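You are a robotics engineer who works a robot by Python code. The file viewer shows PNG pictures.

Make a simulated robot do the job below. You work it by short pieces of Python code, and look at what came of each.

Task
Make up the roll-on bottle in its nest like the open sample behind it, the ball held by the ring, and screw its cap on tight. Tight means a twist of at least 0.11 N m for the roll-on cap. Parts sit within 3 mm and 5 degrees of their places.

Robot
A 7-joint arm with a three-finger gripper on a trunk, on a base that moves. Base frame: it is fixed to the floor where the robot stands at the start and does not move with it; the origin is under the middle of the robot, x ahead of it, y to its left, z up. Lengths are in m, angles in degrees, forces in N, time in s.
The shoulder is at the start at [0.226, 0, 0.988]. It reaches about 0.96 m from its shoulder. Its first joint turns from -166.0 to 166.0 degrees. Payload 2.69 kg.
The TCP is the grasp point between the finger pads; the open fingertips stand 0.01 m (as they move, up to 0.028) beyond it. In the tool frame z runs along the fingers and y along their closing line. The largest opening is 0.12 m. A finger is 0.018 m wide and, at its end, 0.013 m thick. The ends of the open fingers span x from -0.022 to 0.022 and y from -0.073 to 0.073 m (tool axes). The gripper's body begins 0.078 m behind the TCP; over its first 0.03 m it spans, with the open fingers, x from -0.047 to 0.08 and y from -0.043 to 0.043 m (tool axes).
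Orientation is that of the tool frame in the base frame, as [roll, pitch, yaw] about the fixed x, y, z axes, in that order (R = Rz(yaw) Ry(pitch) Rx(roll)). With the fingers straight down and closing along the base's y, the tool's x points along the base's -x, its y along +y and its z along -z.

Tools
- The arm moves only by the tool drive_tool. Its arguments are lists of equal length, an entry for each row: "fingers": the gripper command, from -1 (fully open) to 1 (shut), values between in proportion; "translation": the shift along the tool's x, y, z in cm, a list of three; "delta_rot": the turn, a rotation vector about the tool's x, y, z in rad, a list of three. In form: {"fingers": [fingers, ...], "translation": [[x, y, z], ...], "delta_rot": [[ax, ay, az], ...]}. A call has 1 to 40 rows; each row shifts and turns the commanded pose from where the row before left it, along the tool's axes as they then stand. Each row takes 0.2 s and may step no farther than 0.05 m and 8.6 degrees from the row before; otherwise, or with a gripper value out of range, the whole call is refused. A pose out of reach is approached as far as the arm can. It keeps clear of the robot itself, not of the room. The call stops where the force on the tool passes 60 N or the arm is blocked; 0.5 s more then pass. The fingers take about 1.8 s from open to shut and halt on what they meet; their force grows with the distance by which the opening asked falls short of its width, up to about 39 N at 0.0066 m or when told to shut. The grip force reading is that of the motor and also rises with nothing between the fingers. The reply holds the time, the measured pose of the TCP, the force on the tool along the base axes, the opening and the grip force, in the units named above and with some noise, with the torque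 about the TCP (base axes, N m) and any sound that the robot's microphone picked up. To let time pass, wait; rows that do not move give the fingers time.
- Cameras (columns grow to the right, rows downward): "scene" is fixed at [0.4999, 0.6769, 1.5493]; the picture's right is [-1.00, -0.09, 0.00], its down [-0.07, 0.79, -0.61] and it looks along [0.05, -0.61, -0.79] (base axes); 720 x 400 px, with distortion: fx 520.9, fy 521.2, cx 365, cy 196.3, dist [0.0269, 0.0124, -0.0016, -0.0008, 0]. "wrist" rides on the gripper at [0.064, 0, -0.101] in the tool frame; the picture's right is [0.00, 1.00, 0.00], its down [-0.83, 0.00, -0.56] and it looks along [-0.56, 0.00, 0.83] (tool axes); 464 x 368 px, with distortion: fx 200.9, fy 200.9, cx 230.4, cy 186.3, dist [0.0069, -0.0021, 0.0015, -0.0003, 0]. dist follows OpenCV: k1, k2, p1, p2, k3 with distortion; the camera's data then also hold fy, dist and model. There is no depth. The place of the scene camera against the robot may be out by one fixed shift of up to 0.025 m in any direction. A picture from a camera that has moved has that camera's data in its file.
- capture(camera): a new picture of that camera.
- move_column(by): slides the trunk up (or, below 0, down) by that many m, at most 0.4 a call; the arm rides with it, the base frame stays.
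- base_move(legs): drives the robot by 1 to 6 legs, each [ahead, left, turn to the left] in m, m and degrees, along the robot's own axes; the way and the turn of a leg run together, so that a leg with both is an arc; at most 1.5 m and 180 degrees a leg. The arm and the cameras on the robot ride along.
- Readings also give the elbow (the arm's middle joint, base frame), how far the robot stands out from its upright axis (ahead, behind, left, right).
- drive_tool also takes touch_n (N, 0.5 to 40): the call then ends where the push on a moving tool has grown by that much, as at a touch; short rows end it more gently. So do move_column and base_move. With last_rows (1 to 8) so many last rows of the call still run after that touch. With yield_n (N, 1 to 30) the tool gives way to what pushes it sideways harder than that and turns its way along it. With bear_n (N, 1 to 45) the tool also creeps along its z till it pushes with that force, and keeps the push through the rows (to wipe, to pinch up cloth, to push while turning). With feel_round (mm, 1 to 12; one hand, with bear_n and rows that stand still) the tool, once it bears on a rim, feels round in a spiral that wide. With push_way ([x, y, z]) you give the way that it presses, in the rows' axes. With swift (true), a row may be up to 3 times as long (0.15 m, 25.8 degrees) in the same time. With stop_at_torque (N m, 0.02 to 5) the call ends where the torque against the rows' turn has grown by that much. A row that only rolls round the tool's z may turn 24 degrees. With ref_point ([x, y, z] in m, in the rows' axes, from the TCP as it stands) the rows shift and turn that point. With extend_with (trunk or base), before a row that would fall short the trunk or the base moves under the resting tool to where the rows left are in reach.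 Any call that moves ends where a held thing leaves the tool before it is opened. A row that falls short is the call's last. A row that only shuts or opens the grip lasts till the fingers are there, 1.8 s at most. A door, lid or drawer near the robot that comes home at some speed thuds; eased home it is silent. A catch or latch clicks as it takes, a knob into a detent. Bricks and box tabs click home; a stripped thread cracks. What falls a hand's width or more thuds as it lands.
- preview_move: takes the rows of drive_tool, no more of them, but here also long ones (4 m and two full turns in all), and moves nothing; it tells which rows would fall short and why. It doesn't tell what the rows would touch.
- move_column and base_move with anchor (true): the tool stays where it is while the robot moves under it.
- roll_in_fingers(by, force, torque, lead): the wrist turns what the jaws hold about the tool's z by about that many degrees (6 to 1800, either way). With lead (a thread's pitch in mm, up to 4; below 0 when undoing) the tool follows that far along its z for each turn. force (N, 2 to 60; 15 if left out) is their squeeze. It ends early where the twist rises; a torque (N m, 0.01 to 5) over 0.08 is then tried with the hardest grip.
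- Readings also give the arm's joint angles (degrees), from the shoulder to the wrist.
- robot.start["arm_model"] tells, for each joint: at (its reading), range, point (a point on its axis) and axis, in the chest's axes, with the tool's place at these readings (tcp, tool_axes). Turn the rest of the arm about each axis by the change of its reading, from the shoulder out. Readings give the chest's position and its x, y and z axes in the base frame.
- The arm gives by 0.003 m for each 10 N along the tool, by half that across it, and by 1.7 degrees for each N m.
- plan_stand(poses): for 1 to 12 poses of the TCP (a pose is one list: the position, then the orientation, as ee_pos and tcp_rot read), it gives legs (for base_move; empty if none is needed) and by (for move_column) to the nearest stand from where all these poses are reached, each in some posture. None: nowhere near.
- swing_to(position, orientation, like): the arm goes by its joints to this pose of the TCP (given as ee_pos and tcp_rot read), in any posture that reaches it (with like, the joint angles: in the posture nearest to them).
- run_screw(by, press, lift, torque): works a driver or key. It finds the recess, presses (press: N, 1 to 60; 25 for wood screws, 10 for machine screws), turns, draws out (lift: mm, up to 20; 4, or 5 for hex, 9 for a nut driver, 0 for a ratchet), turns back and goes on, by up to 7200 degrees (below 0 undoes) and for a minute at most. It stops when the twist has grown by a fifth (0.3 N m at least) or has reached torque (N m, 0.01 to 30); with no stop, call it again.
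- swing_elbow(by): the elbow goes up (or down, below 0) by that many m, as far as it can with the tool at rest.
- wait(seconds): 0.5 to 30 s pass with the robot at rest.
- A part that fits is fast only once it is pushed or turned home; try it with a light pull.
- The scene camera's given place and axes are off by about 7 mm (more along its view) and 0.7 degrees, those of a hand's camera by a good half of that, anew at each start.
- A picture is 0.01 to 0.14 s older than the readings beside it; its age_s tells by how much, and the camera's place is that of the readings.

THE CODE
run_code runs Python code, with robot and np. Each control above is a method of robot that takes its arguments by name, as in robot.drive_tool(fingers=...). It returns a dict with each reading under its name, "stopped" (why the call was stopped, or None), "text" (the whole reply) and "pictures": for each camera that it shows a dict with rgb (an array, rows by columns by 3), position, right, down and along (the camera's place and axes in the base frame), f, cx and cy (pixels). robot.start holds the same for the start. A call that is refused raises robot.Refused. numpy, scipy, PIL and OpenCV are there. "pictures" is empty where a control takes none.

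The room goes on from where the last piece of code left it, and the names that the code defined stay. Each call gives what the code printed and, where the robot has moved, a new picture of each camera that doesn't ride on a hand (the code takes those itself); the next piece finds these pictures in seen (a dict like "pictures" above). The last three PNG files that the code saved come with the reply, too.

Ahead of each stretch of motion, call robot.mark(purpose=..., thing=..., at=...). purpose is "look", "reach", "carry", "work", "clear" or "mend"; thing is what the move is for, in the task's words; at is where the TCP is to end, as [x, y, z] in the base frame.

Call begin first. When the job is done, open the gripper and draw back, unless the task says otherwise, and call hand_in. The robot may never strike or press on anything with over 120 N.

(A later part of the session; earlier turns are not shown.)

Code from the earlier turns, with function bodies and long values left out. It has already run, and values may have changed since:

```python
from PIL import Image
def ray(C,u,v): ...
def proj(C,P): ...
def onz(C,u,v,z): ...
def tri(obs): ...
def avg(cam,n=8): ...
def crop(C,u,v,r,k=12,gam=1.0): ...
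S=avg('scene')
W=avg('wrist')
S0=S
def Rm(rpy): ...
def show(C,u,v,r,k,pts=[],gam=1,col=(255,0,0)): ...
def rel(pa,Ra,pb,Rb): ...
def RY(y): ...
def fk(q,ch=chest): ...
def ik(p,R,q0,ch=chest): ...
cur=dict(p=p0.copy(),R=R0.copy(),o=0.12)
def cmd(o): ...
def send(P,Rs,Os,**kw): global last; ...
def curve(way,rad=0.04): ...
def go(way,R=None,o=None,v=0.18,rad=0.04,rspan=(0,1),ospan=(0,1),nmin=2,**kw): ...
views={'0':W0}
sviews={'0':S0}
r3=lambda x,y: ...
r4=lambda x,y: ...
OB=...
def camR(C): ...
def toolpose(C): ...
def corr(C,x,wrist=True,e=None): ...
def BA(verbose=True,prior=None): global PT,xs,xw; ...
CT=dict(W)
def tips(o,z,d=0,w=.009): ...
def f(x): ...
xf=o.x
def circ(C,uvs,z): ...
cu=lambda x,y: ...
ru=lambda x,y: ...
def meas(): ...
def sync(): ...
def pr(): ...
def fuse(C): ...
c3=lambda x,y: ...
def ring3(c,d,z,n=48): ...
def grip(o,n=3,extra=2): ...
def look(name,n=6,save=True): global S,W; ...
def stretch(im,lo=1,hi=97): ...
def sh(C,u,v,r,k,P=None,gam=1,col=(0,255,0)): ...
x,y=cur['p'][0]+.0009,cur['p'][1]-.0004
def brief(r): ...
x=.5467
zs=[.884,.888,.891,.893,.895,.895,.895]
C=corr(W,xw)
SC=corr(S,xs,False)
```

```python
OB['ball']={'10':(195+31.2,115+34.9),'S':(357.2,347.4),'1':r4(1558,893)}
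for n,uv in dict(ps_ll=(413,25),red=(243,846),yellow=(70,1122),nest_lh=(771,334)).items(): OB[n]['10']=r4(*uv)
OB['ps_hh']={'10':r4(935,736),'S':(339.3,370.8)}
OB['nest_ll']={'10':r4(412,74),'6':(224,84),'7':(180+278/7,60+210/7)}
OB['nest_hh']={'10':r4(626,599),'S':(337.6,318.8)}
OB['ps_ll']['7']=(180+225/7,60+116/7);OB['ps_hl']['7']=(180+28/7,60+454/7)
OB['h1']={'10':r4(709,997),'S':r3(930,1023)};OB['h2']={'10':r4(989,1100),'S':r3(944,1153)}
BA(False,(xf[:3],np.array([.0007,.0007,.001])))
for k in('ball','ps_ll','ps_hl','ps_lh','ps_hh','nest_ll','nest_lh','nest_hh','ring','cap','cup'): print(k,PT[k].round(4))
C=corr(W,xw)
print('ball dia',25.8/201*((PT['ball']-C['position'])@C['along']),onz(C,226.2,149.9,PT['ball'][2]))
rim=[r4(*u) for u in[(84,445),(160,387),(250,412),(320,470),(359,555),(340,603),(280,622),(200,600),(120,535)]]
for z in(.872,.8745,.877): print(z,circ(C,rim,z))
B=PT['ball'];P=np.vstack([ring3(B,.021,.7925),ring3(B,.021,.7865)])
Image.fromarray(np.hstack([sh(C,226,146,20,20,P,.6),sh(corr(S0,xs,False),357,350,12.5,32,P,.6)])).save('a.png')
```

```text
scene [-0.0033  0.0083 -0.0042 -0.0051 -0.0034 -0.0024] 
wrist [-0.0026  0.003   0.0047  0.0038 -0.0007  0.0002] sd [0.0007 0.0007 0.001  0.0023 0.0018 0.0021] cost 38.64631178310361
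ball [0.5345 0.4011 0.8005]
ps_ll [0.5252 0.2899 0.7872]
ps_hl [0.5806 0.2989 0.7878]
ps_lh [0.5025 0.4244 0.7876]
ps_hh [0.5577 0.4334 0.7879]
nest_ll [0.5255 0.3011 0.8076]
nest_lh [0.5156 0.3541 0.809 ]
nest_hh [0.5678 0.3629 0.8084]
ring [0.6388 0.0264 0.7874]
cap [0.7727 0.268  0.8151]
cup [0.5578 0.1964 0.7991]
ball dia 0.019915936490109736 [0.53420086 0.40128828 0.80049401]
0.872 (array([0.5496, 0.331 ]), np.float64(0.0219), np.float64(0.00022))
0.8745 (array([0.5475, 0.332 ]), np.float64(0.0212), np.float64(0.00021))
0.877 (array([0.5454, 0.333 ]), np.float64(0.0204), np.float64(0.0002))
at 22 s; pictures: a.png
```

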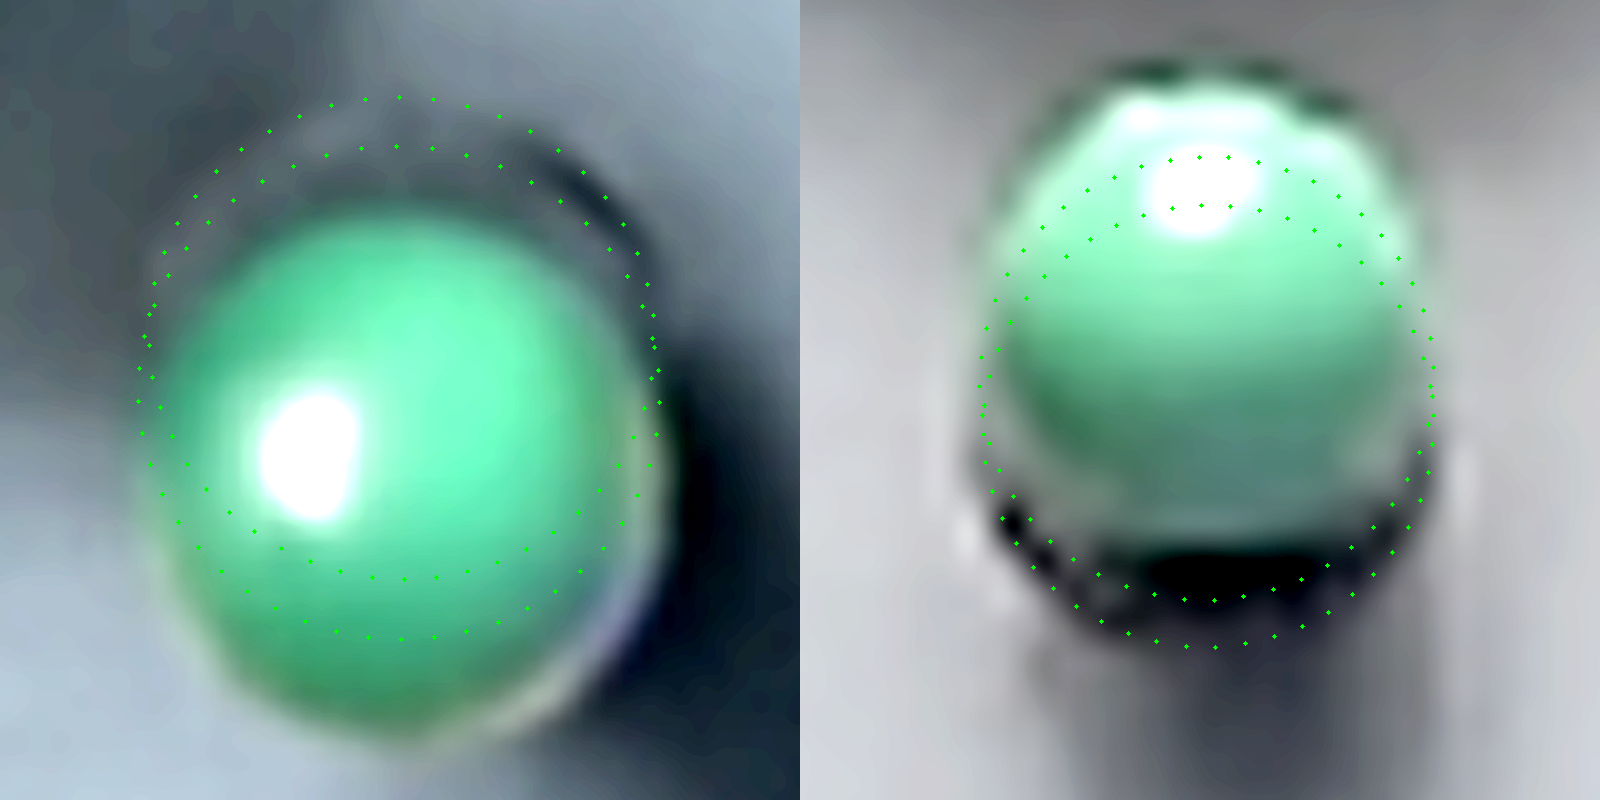

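```python
go([.5348,.4001,.8240],o=.030,v=.06);look('11',save=False)
grip(.015,3,1);look('12',save=False)
Image.fromarray(np.hstack([sh(views['11'],228,160,35,11),sh(W,228,160,35,11)])).save('a.png')
```

```text
{'stopped': None, 'time_s': 22.8, 'ee_pos': [0.5334, 0.4019, 0.8242], 'tcp_rot': [179.9, -0.1, -135.0], 'wrist_force': [-0.2, -0.4, -0.6], 'torque': [0.04, 0.01, 0.02], 'opening': 0.0311, 'grip_force': 0.1}
11 meas [0.5332 0.4014 0.8239] rot err [-0.05  0.13  0.2 ] cmd [0.5348 0.4001 0.824 ]
{'stopped': None, 'time_s': 24.3, 'ee_pos': [0.5343, 0.4008, 0.8246], 'tcp_rot': [-179.7, 0.0, -135.0], 'wrist_force': [1.8, -1.4, 0.4], 'mean force': [0.8, -1.05, 0.49], 'torque': [-0.04, -0.06, 0.0], 'opening': 0.0197, 'grip_force': 18.8}
12 meas [0.5339 0.4005 0.8245] rot err [-0.22 -0.16  0.18] cmd [0.5348 0.4001 0.824 ]
at 24 s; pictures: scene, a.png
```

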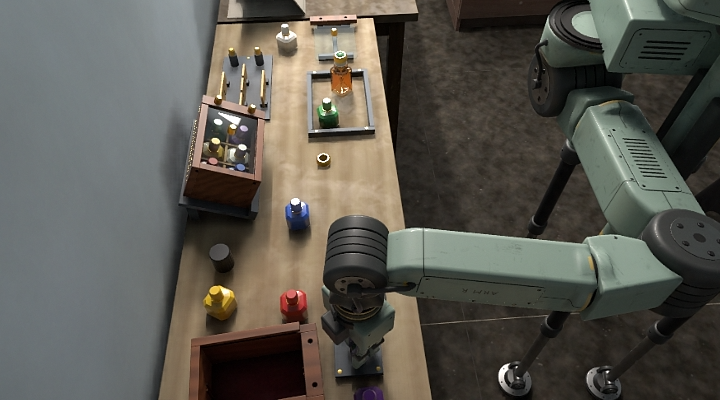

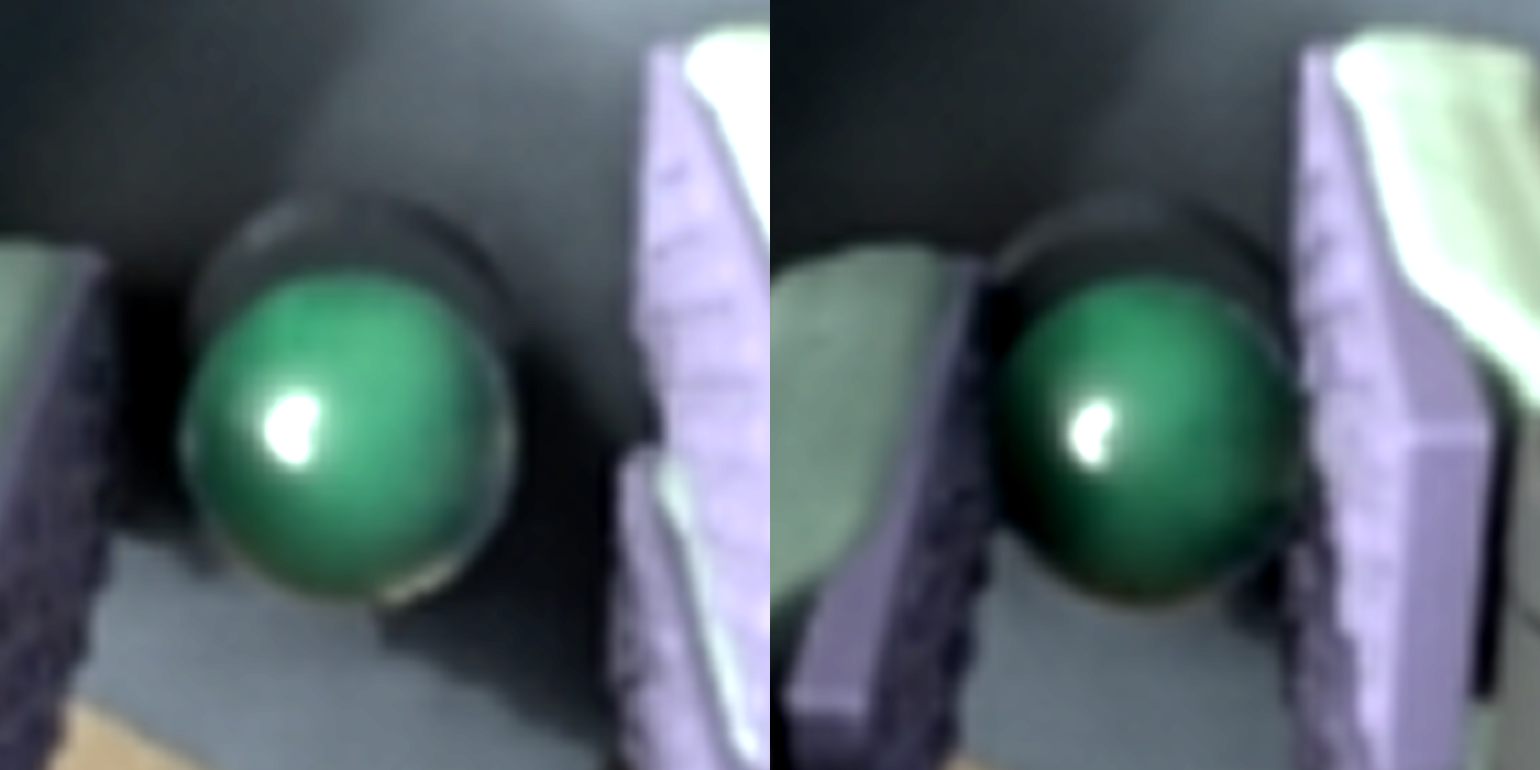

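```python
CTc=corr(CT,xw);print(onz(CTc,227.9,165.4,.024),onz(CTc,228.1,169.4,.018))
robot.mark(purpose='carry',thing='ball into its housing',at=[.547,.3305,.904])
go([[.5348,.4001,.925],[.547,.3305,.928],[.547,.3305,.913]],v=.16,rad=.025);look('13',save=False)
C=corr(W,xw);SC=corr(S,xs,False);H=np.array([.5472,.3322,.8745])
Image.fromarray(np.hstack([sh(C,228,155,35,11,ring3(H,.0212,H[2])),sh(SC,353,280,17.5,22)])).save('a.png')
```

```text
[-0.00158139  0.00124686  0.024     ] [-0.0013481   0.00144294  0.018     ]
{'stopped': None, 'time_s': 26.5, 'ee_pos': [0.5473, 0.3315, 0.9133], 'tcp_rot': [-180.0, -0.2, -135.1], 'wrist_force': [0.7, -0.3, -0.3], 'torque': [-0.04, 0.0, -0.01], 'opening': 0.0197, 'grip_force': 19.0}
13 meas [0.5477 0.3314 0.9135] rot err [-0.09  0.09  0.09] cmd [0.547  0.3305 0.913 ]
at 27 s; pictures: scene, a.png
```

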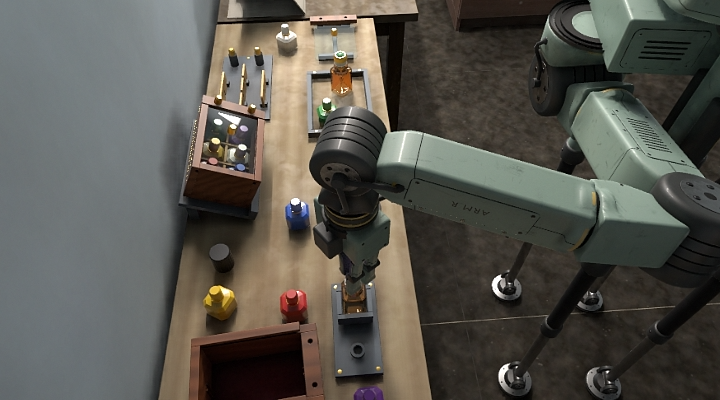

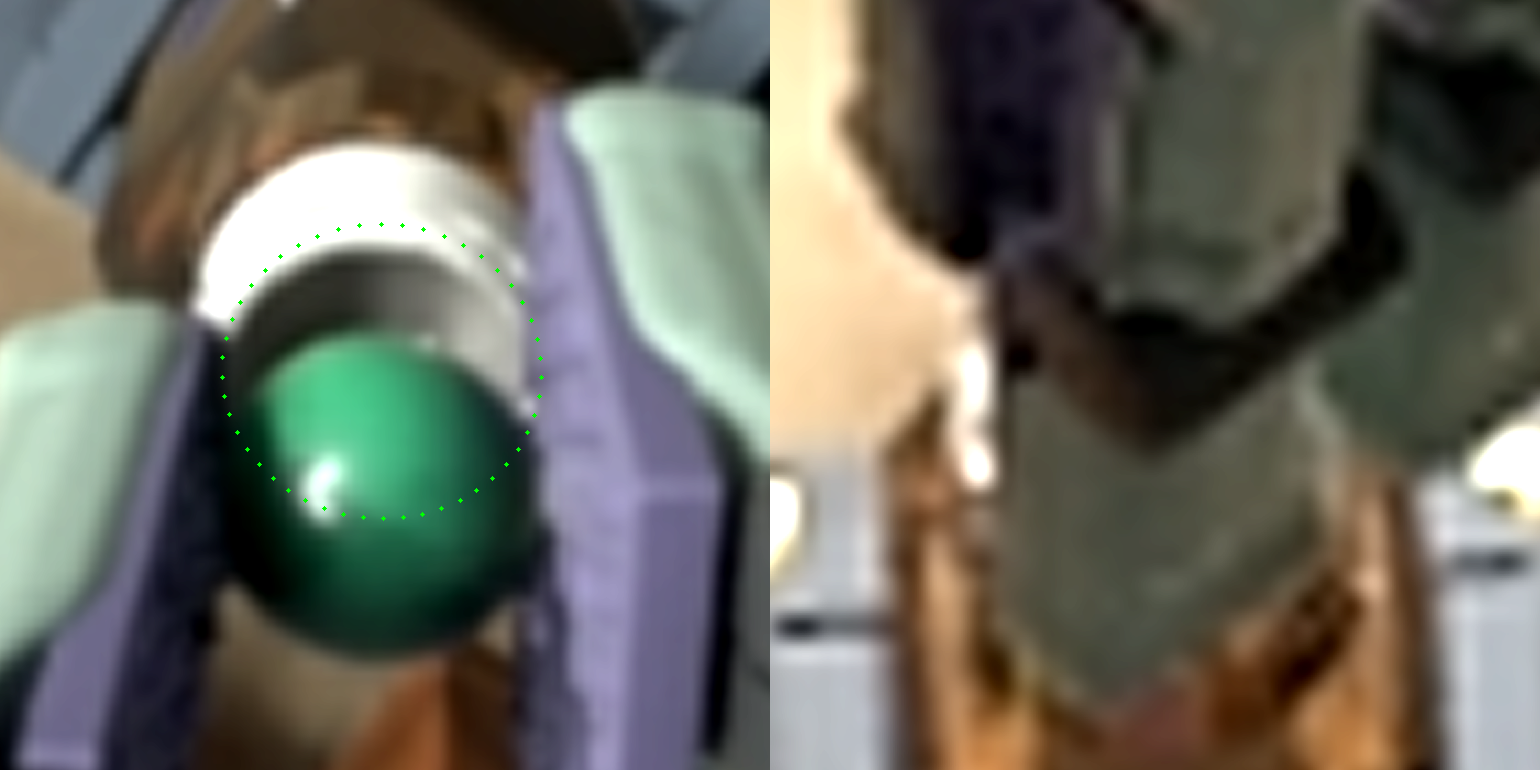

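```python
go([.547,.3305,.904],v=.03,touch_n=3)
robot.mark(purpose='clear',thing='let go of the ball',at=cur['p'].tolist())
grip(.032,3,1);look('14',save=False)
C=corr(W,xw);SC=corr(S,xs,False)
Image.fromarray(np.hstack([crop(C,228,155,35,11),sh(SC,353,280,17.5,22)])).save('a.png')
```

```text
{'stopped': None, 'time_s': 27.4, 'ee_pos': [0.5469, 0.3327, 0.9033], 'tcp_rot': [-180.0, -0.2, -135.1], 'wrist_force': [-0.2, -0.8, 0.7], 'torque': [-0.02, 0.0, -0.02], 'opening': 0.0197, 'grip_force': 18.8}
{'stopped': None, 'time_s': 28.8, 'ee_pos': [0.5472, 0.3326, 0.9043], 'tcp_rot': [-179.9, -0.2, -135.1], 'wrist_force': [-0.6, -0.3, 0.1], 'mean force': [-0.23, 0.02, 0.52], 'torque': [-0.03, 0.01, 0.03], 'opening': 0.0321, 'grip_force': 0.0}
14 meas [0.5475 0.3315 0.9042] rot err [-0.15  0.06  0.07] cmd [0.547  0.3305 0.904 ]
at 29 s; pictures: scene, a.png
```

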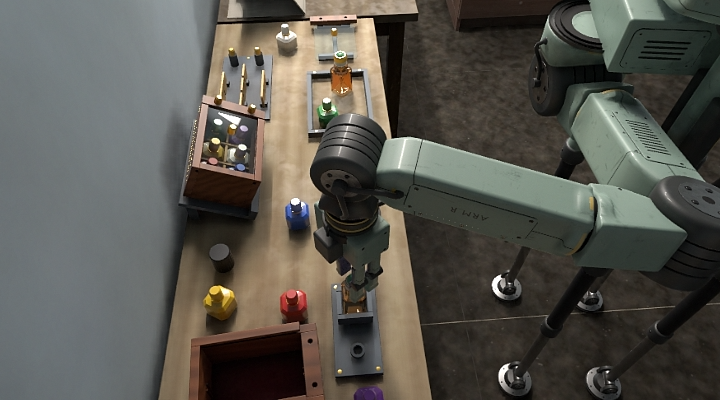

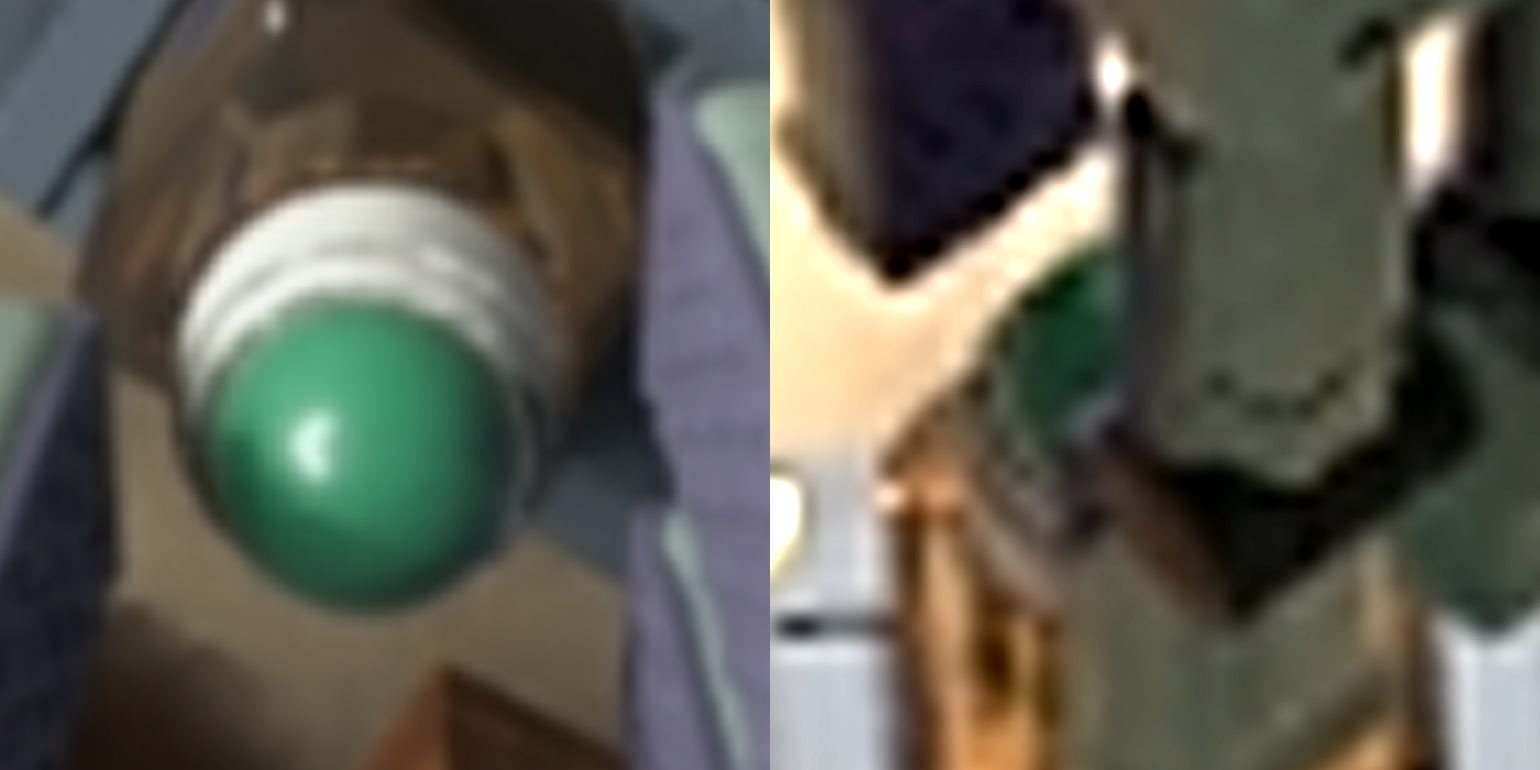

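```python
robot.mark(purpose='reach',thing='ring',at=[.639,.0255,.808])
go([[.547,.3305,.93],[.639,.0255,.89],[.639,.0255,.83]],o=.040,v=.24,rad=.035,ospan=(.1,.8));look('15')
C=corr(W,xw);SC=corr(S,xs,False)
Image.fromarray(np.hstack([crop(C,228,150,35,11,.8),crop(SC,353,280,17.5,22)])).save('a.png')
```

```text
{'stopped': None, 'time_s': 31.9, 'ee_pos': [0.6388, 0.025, 0.8309], 'tcp_rot': [179.6, 0.0, -134.8], 'wrist_force': [0.0, 0.6, 0.0], 'torque': [-0.04, 0.01, -0.03], 'opening': 0.0399, 'grip_force': 0.0}
15 meas [0.6395 0.0247 0.8314] rot err [0.28 0.27 0.27] cmd [0.639  0.0255 0.83  ]
at 32 s; pictures: scene, w15.png, a.png
```

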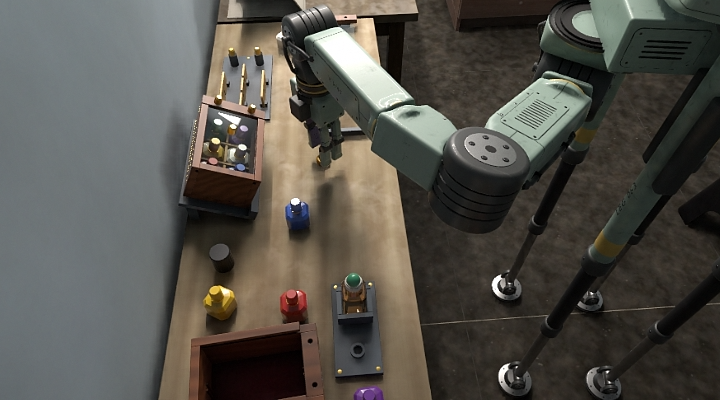

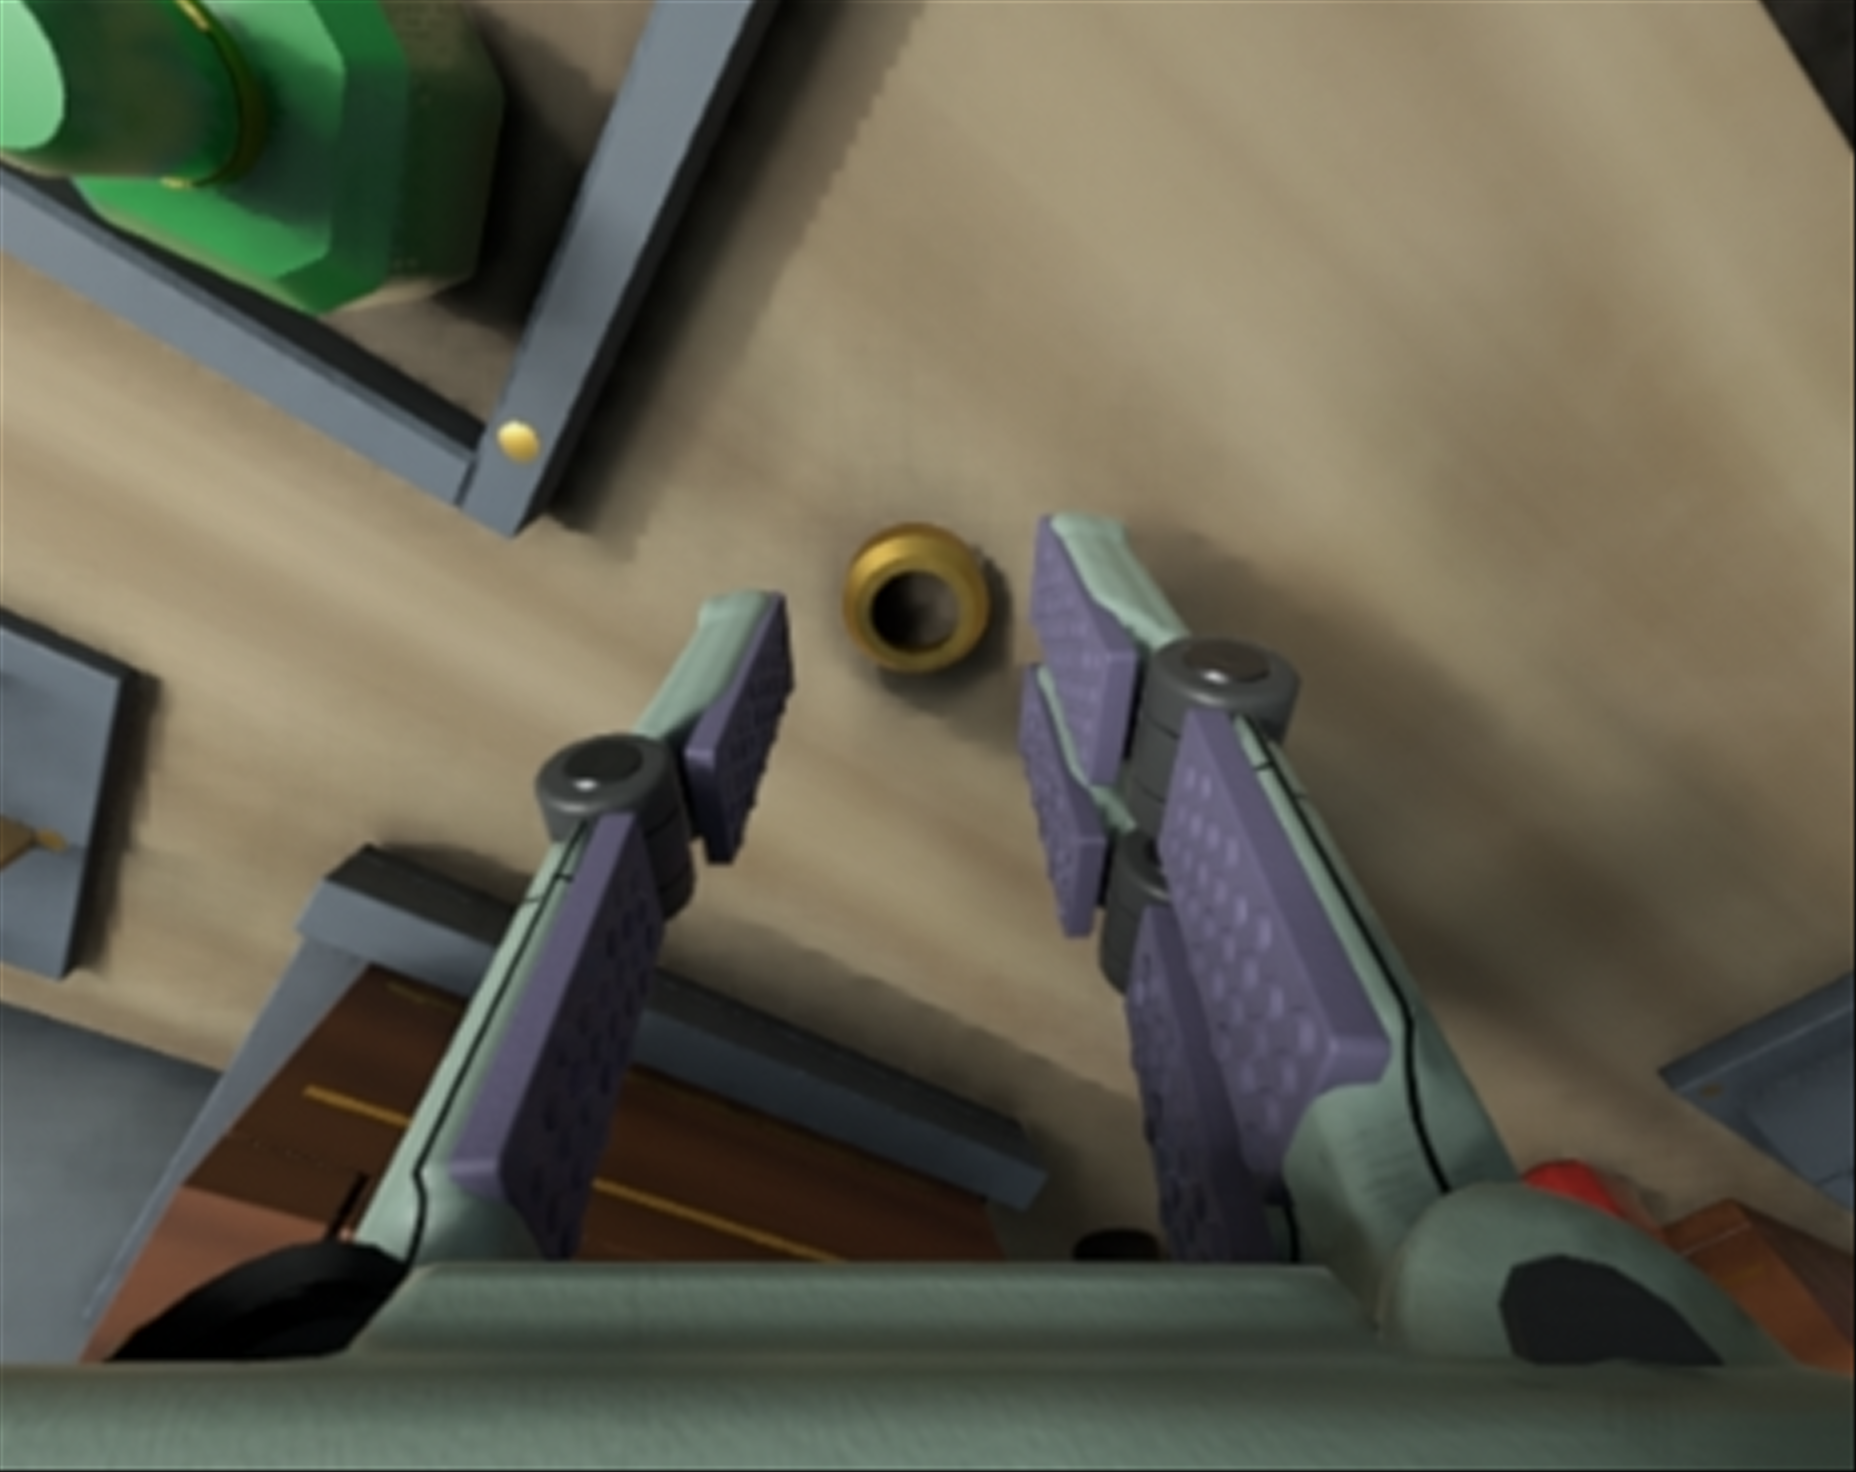

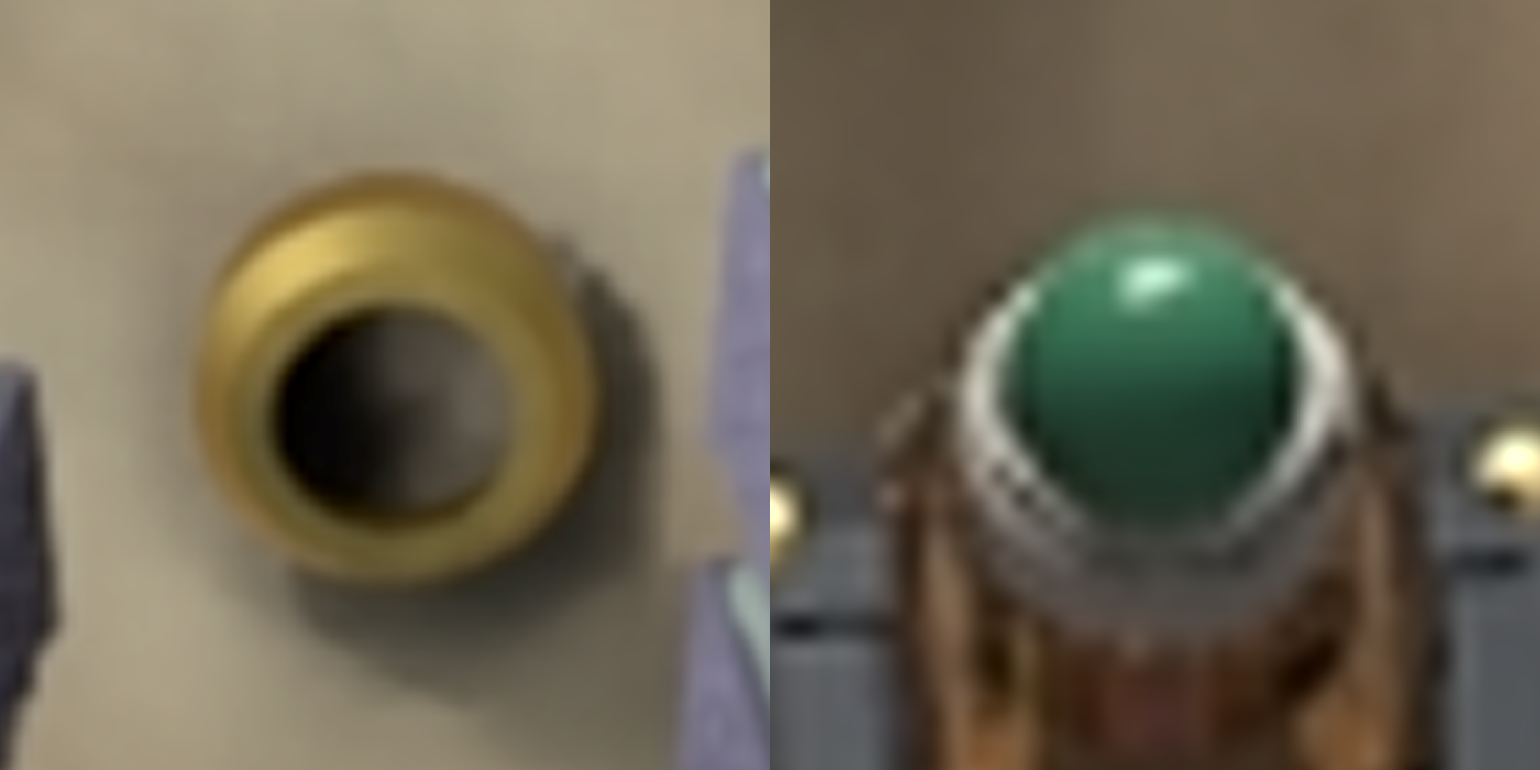

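```python
c11=lambda x,y,u=228,v=150:(u-35+x/11,v-35+y/11)
OB['ring']['15']=c11(393,418);OB['fs_hh']={'15':r4(519,442),'S':(316,130.4)};OB['ps_ll']['15']=r4(1711,1089)
BA(False,(xf[:3],np.array([.0007,.0007,.001])))
C=corr(W,xw);G=PT['ring'];print(G,circ(C,[c11(*u) for u in[(271,420),(393,303),(515,420),(393,533)]],G[2]))
G=np.r_[circ(C,[c11(*u) for u in[(271,420),(393,303),(515,420),(393,533)]],G[2])[0],G[2]]
def ringm(G): return np.vstack([ring3(G,.0166,G[2]),ring3(G,.0225,G[2]),ring3(G,.0275,G[2]-.005),ring3(G,.0275,G[2]-.0105)])
Image.fromarray(np.hstack([sh(C,229,150,22,16,ringm(G)),sh(corr(views['2'],xw),49,70,22,16,ringm(PT['ring']))])).save('a.png')
SC=corr(S,xs,False)
print('ball in cup',tri([(SC,335.5+385/22,262.5+360/22),(corr(views['14'],xw),*c11(364,456,228,155))]))
print('table',tri([(C,*r4(368,846)),(corr(views['1'],xw),*r4(572,925))]), tri([(corr(views['6'],xw),*r4(1612,622)),(corr(views['10'],xw),*r4(1765,645)),(corr(views['2'],xw),*r4(1856,920))][:2]))
```

```text
scene [-0.0021  0.0099 -0.0052 -0.0033 -0.0017 -0.0041] 
wrist [-0.0026  0.0032  0.0047  0.0028  0.0013 -0.0021] sd [0.0007 0.0007 0.001  0.0022 0.0018 0.0019] cost 247.15155711233416
[0.63687969 0.02821944 0.78963222] (array([0.6384, 0.0271]), np.float64(0.0167), np.float64(9e-05))
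ball in cup (array([0.54649342, 0.33164423, 0.87858663]), [0.0004, 0.0004])
table (array([ 0.78443651, -0.01921421,  0.77387991]), [0.0004, 0.0004]) (array([0.41053096, 0.55047232, 0.78221792]), [0.0002, 0.0002])
at 32 s; pictures: a.png
```

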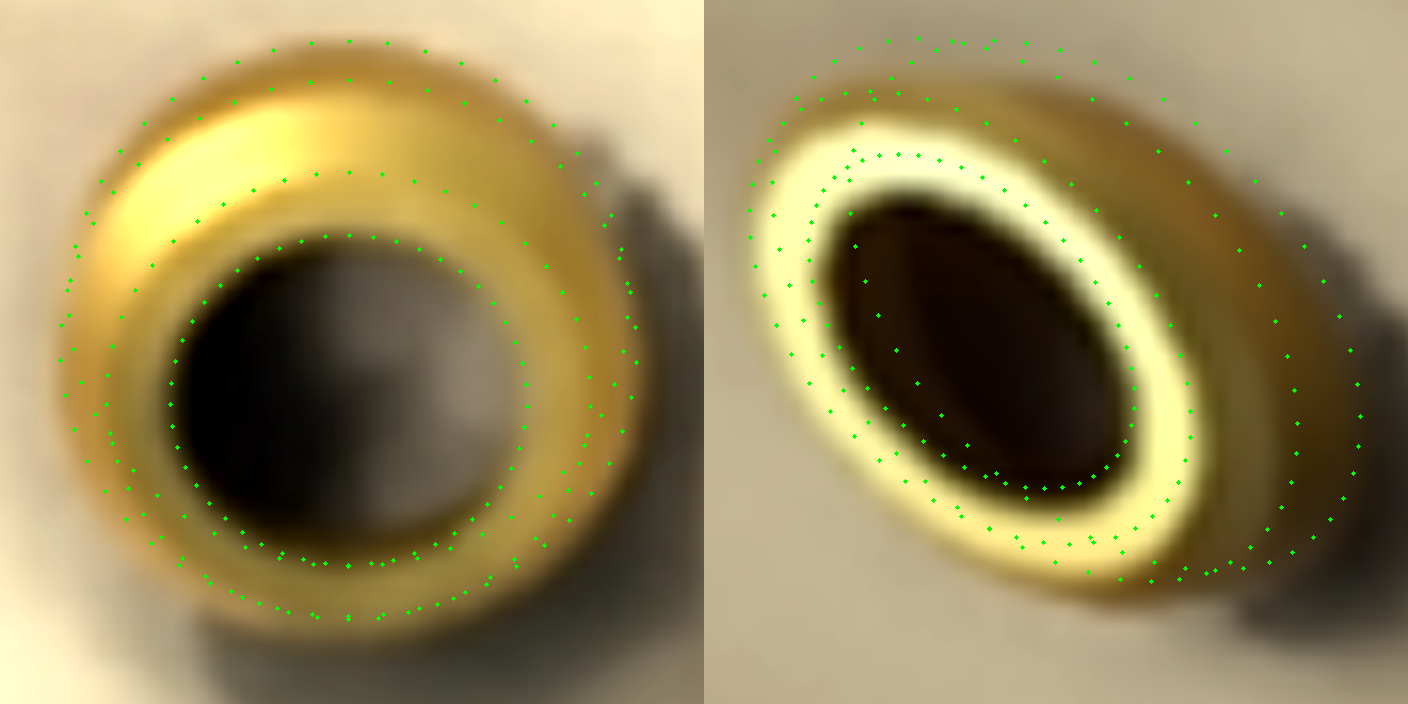

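```python
print(proj(C,PT['ps_ll'])*4,proj(C,PT['ps_hl'])*4)
del OB['ps_ll']['15']
BA(True,(xf[:3],np.array([.0007,.0007,.001])))
C=corr(W,xw);G=PT['ring']
G=np.r_[circ(C,[c11(*u) for u in[(271,420),(393,303),(515,420),(393,533)]],G[2])[0],G[2]];print(G)
def ringm(G): return np.vstack([ring3(G,.0168,G[2]),ring3(G,.023,G[2]),ring3(G,.028,G[2]-.0045),ring3(G,.028,G[2]-.0105)])
Image.fromarray(np.hstack([sh(C,229,150,22,16,ringm(G)),sh(corr(views['2'],xw),49,70,22,16,ringm(PT['ring']))])).save('a.png')
print(proj(C,PT['ps_ll'])*4,proj(C,PT['ps_hl'])*4)
```

```text
[[1924.70245146  986.6981433 ]] [[1712.28345544 1093.44643726]]
scene [-0.0042  0.0087 -0.0044 -0.0046 -0.0047 -0.0026] 
wrist [-0.0026  0.0031  0.0047  0.0028 -0.0006 -0.0008] sd [0.0007 0.0007 0.001  0.0021 0.0017 0.0018] cost 39.298164671019975
fs_ll [ 0.5937 -0.2347  0.7912] [ 0.1 -0.3 -0.1  0.1]
fs_lh [ 0.5623 -0.0556  0.7938] [-0.2 -0.2  0.1  0.2  0.1 -0.1]
fs_hl [ 0.6917 -0.216   0.7937] [ 0.  -0.1 -0.  -0.1]
ring [0.6388 0.027  0.788 ] [ 0.4  0.3 -0.3  0.2  0.1 -0.2 -0.1  0.1 -0.  -0. ]
cup [0.558  0.1966 0.7992] [ 0.1 -0.2 -0.1 -0.   0.   0.1 -0.  -0. ]
green [ 0.6432 -0.0818  0.8359] [-0.1  0.3  0.2  0.2]
blue [0.6626 0.1705 0.8364] [-0.1  0.1  0.1 -0.7  0.2 -0.1 -0.1  0.2]
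cap [0.7728 0.2684 0.8154] [ 0.1  0.3 -0.1 -0.5  0.2  0.3 -0.2  0.3]
yellow [0.7542 0.345  0.8357] [-0.3  0.2  0.3  0.1 -0.1  0.1  0.2  0.1 -0.2 -0.3]
red [0.6397 0.3412 0.8354] [ 0.1  0.5 -0.5 -0.4  0.1 -0.3]
purple [0.5108 0.4767 0.8356] [ 0.1 -0.1 -0.   0.5  0.9  0.2 -0.1  0.1 -1.  -0.6]
ps_lh [0.5025 0.4245 0.7878] [-0.1 -0.2 -0.1 -0.2 -0.2 -0.1  0.2  0.1  0.1  0.3]
ball [0.5345 0.4013 0.8006] [ 0.1  0.1 -0.1 -0.2 -0.  -0.3]
cpur [0.7759 0.0401 0.8686] [ 0.1  0.1 -0.2 -0.1 -0.   0.1]
cwhite [0.7684 0.0854 0.8682] [-0.1 -0.   0.   0.1  0.   0. ]
cblue [0.7604 0.1306 0.868 ] [-0.3  0.1 -0.   0.   0.2  0.3]
cgreen [0.8164 0.0474 0.8883] [-0.2  0.   0.2  0.   0.  -0.1]
cyel [0.8094 0.0926 0.8882] [-0.  -0.3  0.2  0.  -0.1 -0.5]
cred [0.8019 0.1376 0.8878] [ 0.  -0.3 -0.1  0.1  0.   0.1]
ccorner [0.7203 0.1574 0.8666] [ 0.4 -0.1 -0.2 -0.  -0.1  0.1]
ps_ll [0.5253 0.2901 0.7873] [-0.3  0.1 -0.1  0.2  0.2 -0.1 -0.1 -0.2  0.2  0.3]
ps_hl [0.5807 0.2991 0.788 ] [ 0.2 -0.1  0.   0.  -0.2  0.1]
boxc [0.7577 0.4317 0.8592] [ 0. -0. -0. -0.]
boxn [0.6166 0.394  0.8553] [-0.6  0.2  0.8  0.3]
nest_lh [0.5156 0.3542 0.8091] [ 0.1 -0.7  0.3  0.1 -0.2  0.3]
ps_hh [0.5576 0.4336 0.7881] [ 0.1 -0.  -0.1 -0.1]
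nest_ll [0.5256 0.3013 0.8076] [-0.2  0.4  0.3 -0.2  0.  -0.5]
nest_hh [0.5678 0.3631 0.8086] [ 0.  -0.  -0.  -0.1]
h1 [0.5985 0.4161 0.8492] [ 0.1 -0.  -0.1 -0.2]
h2 [0.5832 0.4741 0.8498] [ 0.1 -0.  -0.2 -0.1]
fs_hh [ 0.6619 -0.0403  0.7918] [ 0.1 -0.  -0.2 -0.1]
[0.6392     0.0273     0.78803804]
[[1928.81180806  985.77325377]] [[1712.46321967 1091.61363238]]
at 32 s; pictures: a.png
```

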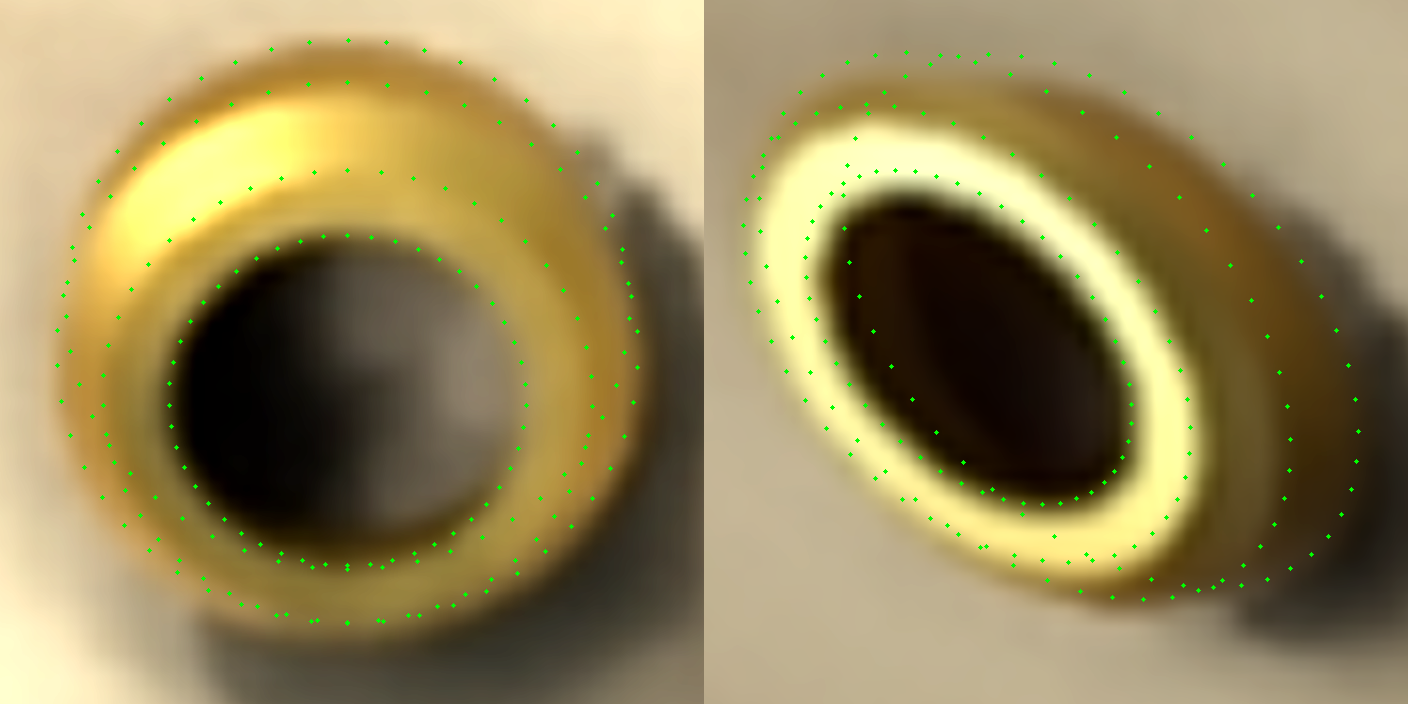

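```python
zs=[.827,.822,.817,.813,.810,.808,.8065,.8055,.8048]
r=send([[.639,.026,z] for z in zs],[cur['R']]*len(zs),[.04]*len(zs),touch_n=2.5);look('16',save=False)
C=corr(W,xw)
Image.fromarray(np.hstack([sh(C,228,160,40,10,None,.7),sh(C,228,160,40,10,ringm(G),.7)])).save('a.png')
```

```text
{'stopped': "stopped in row 8: the force on the tool changed by as much as was asked; the commanded pose now lies on the row's line, as far along as the tool got", 'time_s': 33.9, 'ee_pos': [0.6382, 0.0267, 0.8085], 'tcp_rot': [179.7, 0.0, -134.8], 'wrist_force': [0.4, 0.1, 0.5], 'torque': [-0.02, 0.0, 0.04], 'opening': 0.0399, 'grip_force': 0.1, 'stopped in row 8': "the force on the tool changed by as much as was asked; the commanded pose now lies on the row's line, as far along as the tool got"}
16 meas [0.6389 0.0265 0.8095] rot err [0.24 0.21 0.3 ] cmd [0.6382 0.0267 0.8085]
at 34 s; pictures: scene, a.png
```

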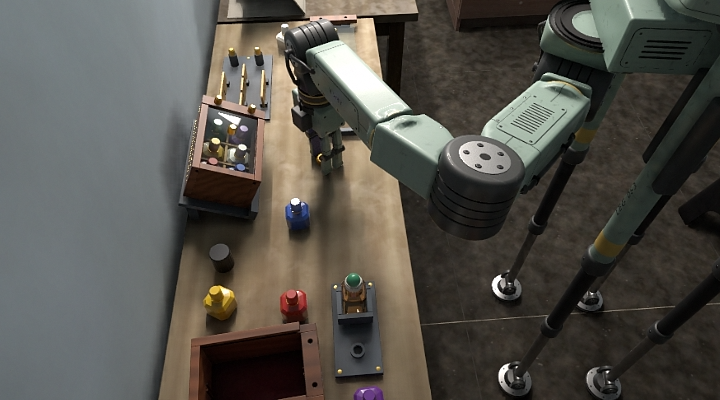

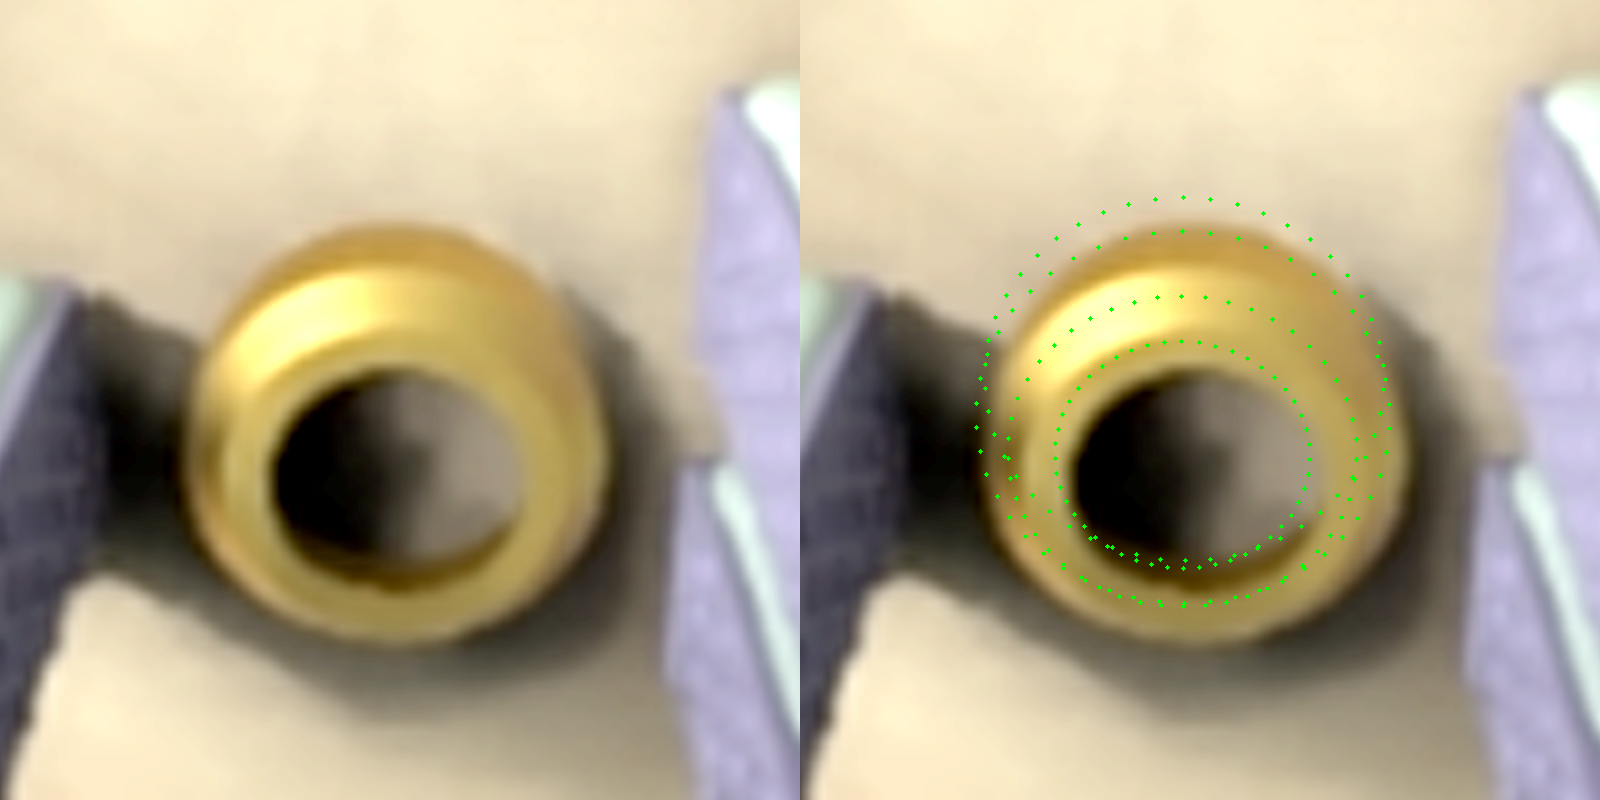

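```python
cur['p']=np.array([.639,.026,.8087])
grip(.018,4,1);look('17',save=False)
Image.fromarray(np.hstack([crop(views['16'],228,160,40,10,.7),crop(W,228,160,40,10,.7)])).save('a.png')
```

```text
{'stopped': None, 'time_s': 35.9, 'ee_pos': [0.6383, 0.0267, 0.8086], 'tcp_rot': [179.7, 0.0, -134.8], 'wrist_force': [-0.1, 0.1, 0.3], 'mean force': [0.14, -0.1, 0.07], 'torque': [0.0, -0.01, 0.01], 'opening': 0.0263, 'grip_force': 37.4}
17 meas [0.639  0.0265 0.8096] rot err [0.24 0.21 0.3 ] cmd [0.639  0.026  0.8087]
at 36 s; pictures: scene, a.png
```

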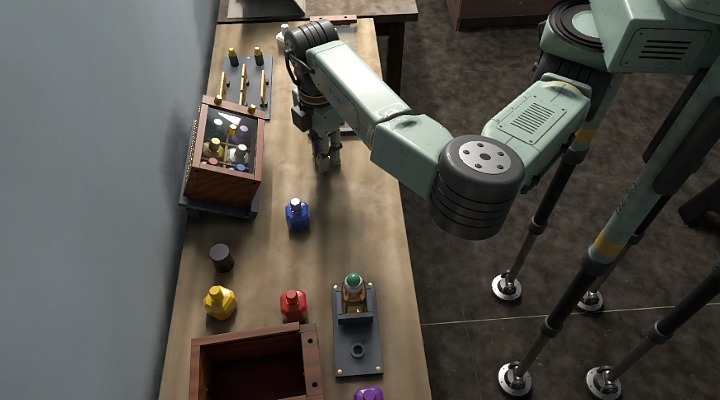

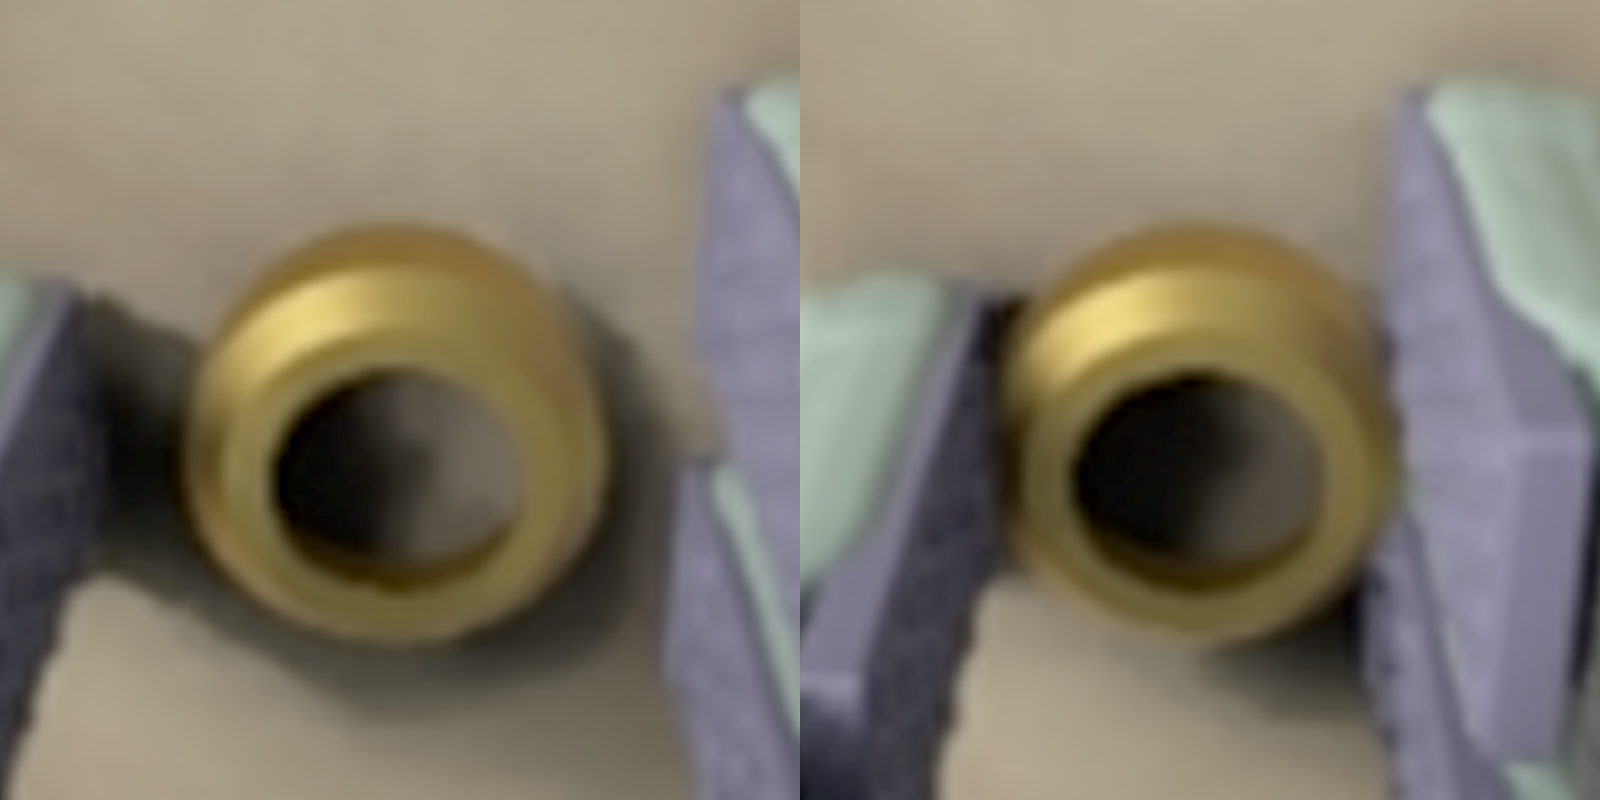

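```python
robot.mark(purpose='carry',thing='ring onto the ball housing',at=[.547,.3305,.90])
go([[.639,.026,.895],[.547,.3305,.94],[.547,.3305,.921]],v=.24,rad=.04);look('18',save=False)
C=corr(W,xw);SC=corr(S,xs,False)
Image.fromarray(np.hstack([crop(C,228,155,35,11,.8),crop(SC,353,280,17.5,22,.8)])).save('a.png')
Image.fromarray(sh(C,230,110,50,9,np.array([PT[k] for k in('ps_ll','ps_hl','nest_lh','nest_ll')]))).save('b.png')
```

```text
{'stopped': None, 'time_s': 39.0, 'ee_pos': [0.5475, 0.3306, 0.921], 'tcp_rot': [179.9, -0.2, -134.9], 'wrist_force': [-0.3, 0.2, 0.2], 'torque': [0.02, 0.0, -0.03], 'opening': 0.0263, 'grip_force': 37.3}
18 meas [0.5474 0.3297 0.9218] rot err [-0.08  0.21  0.2 ] cmd [0.547  0.3305 0.921 ]
at 39 s; pictures: scene, a.png, b.png
```

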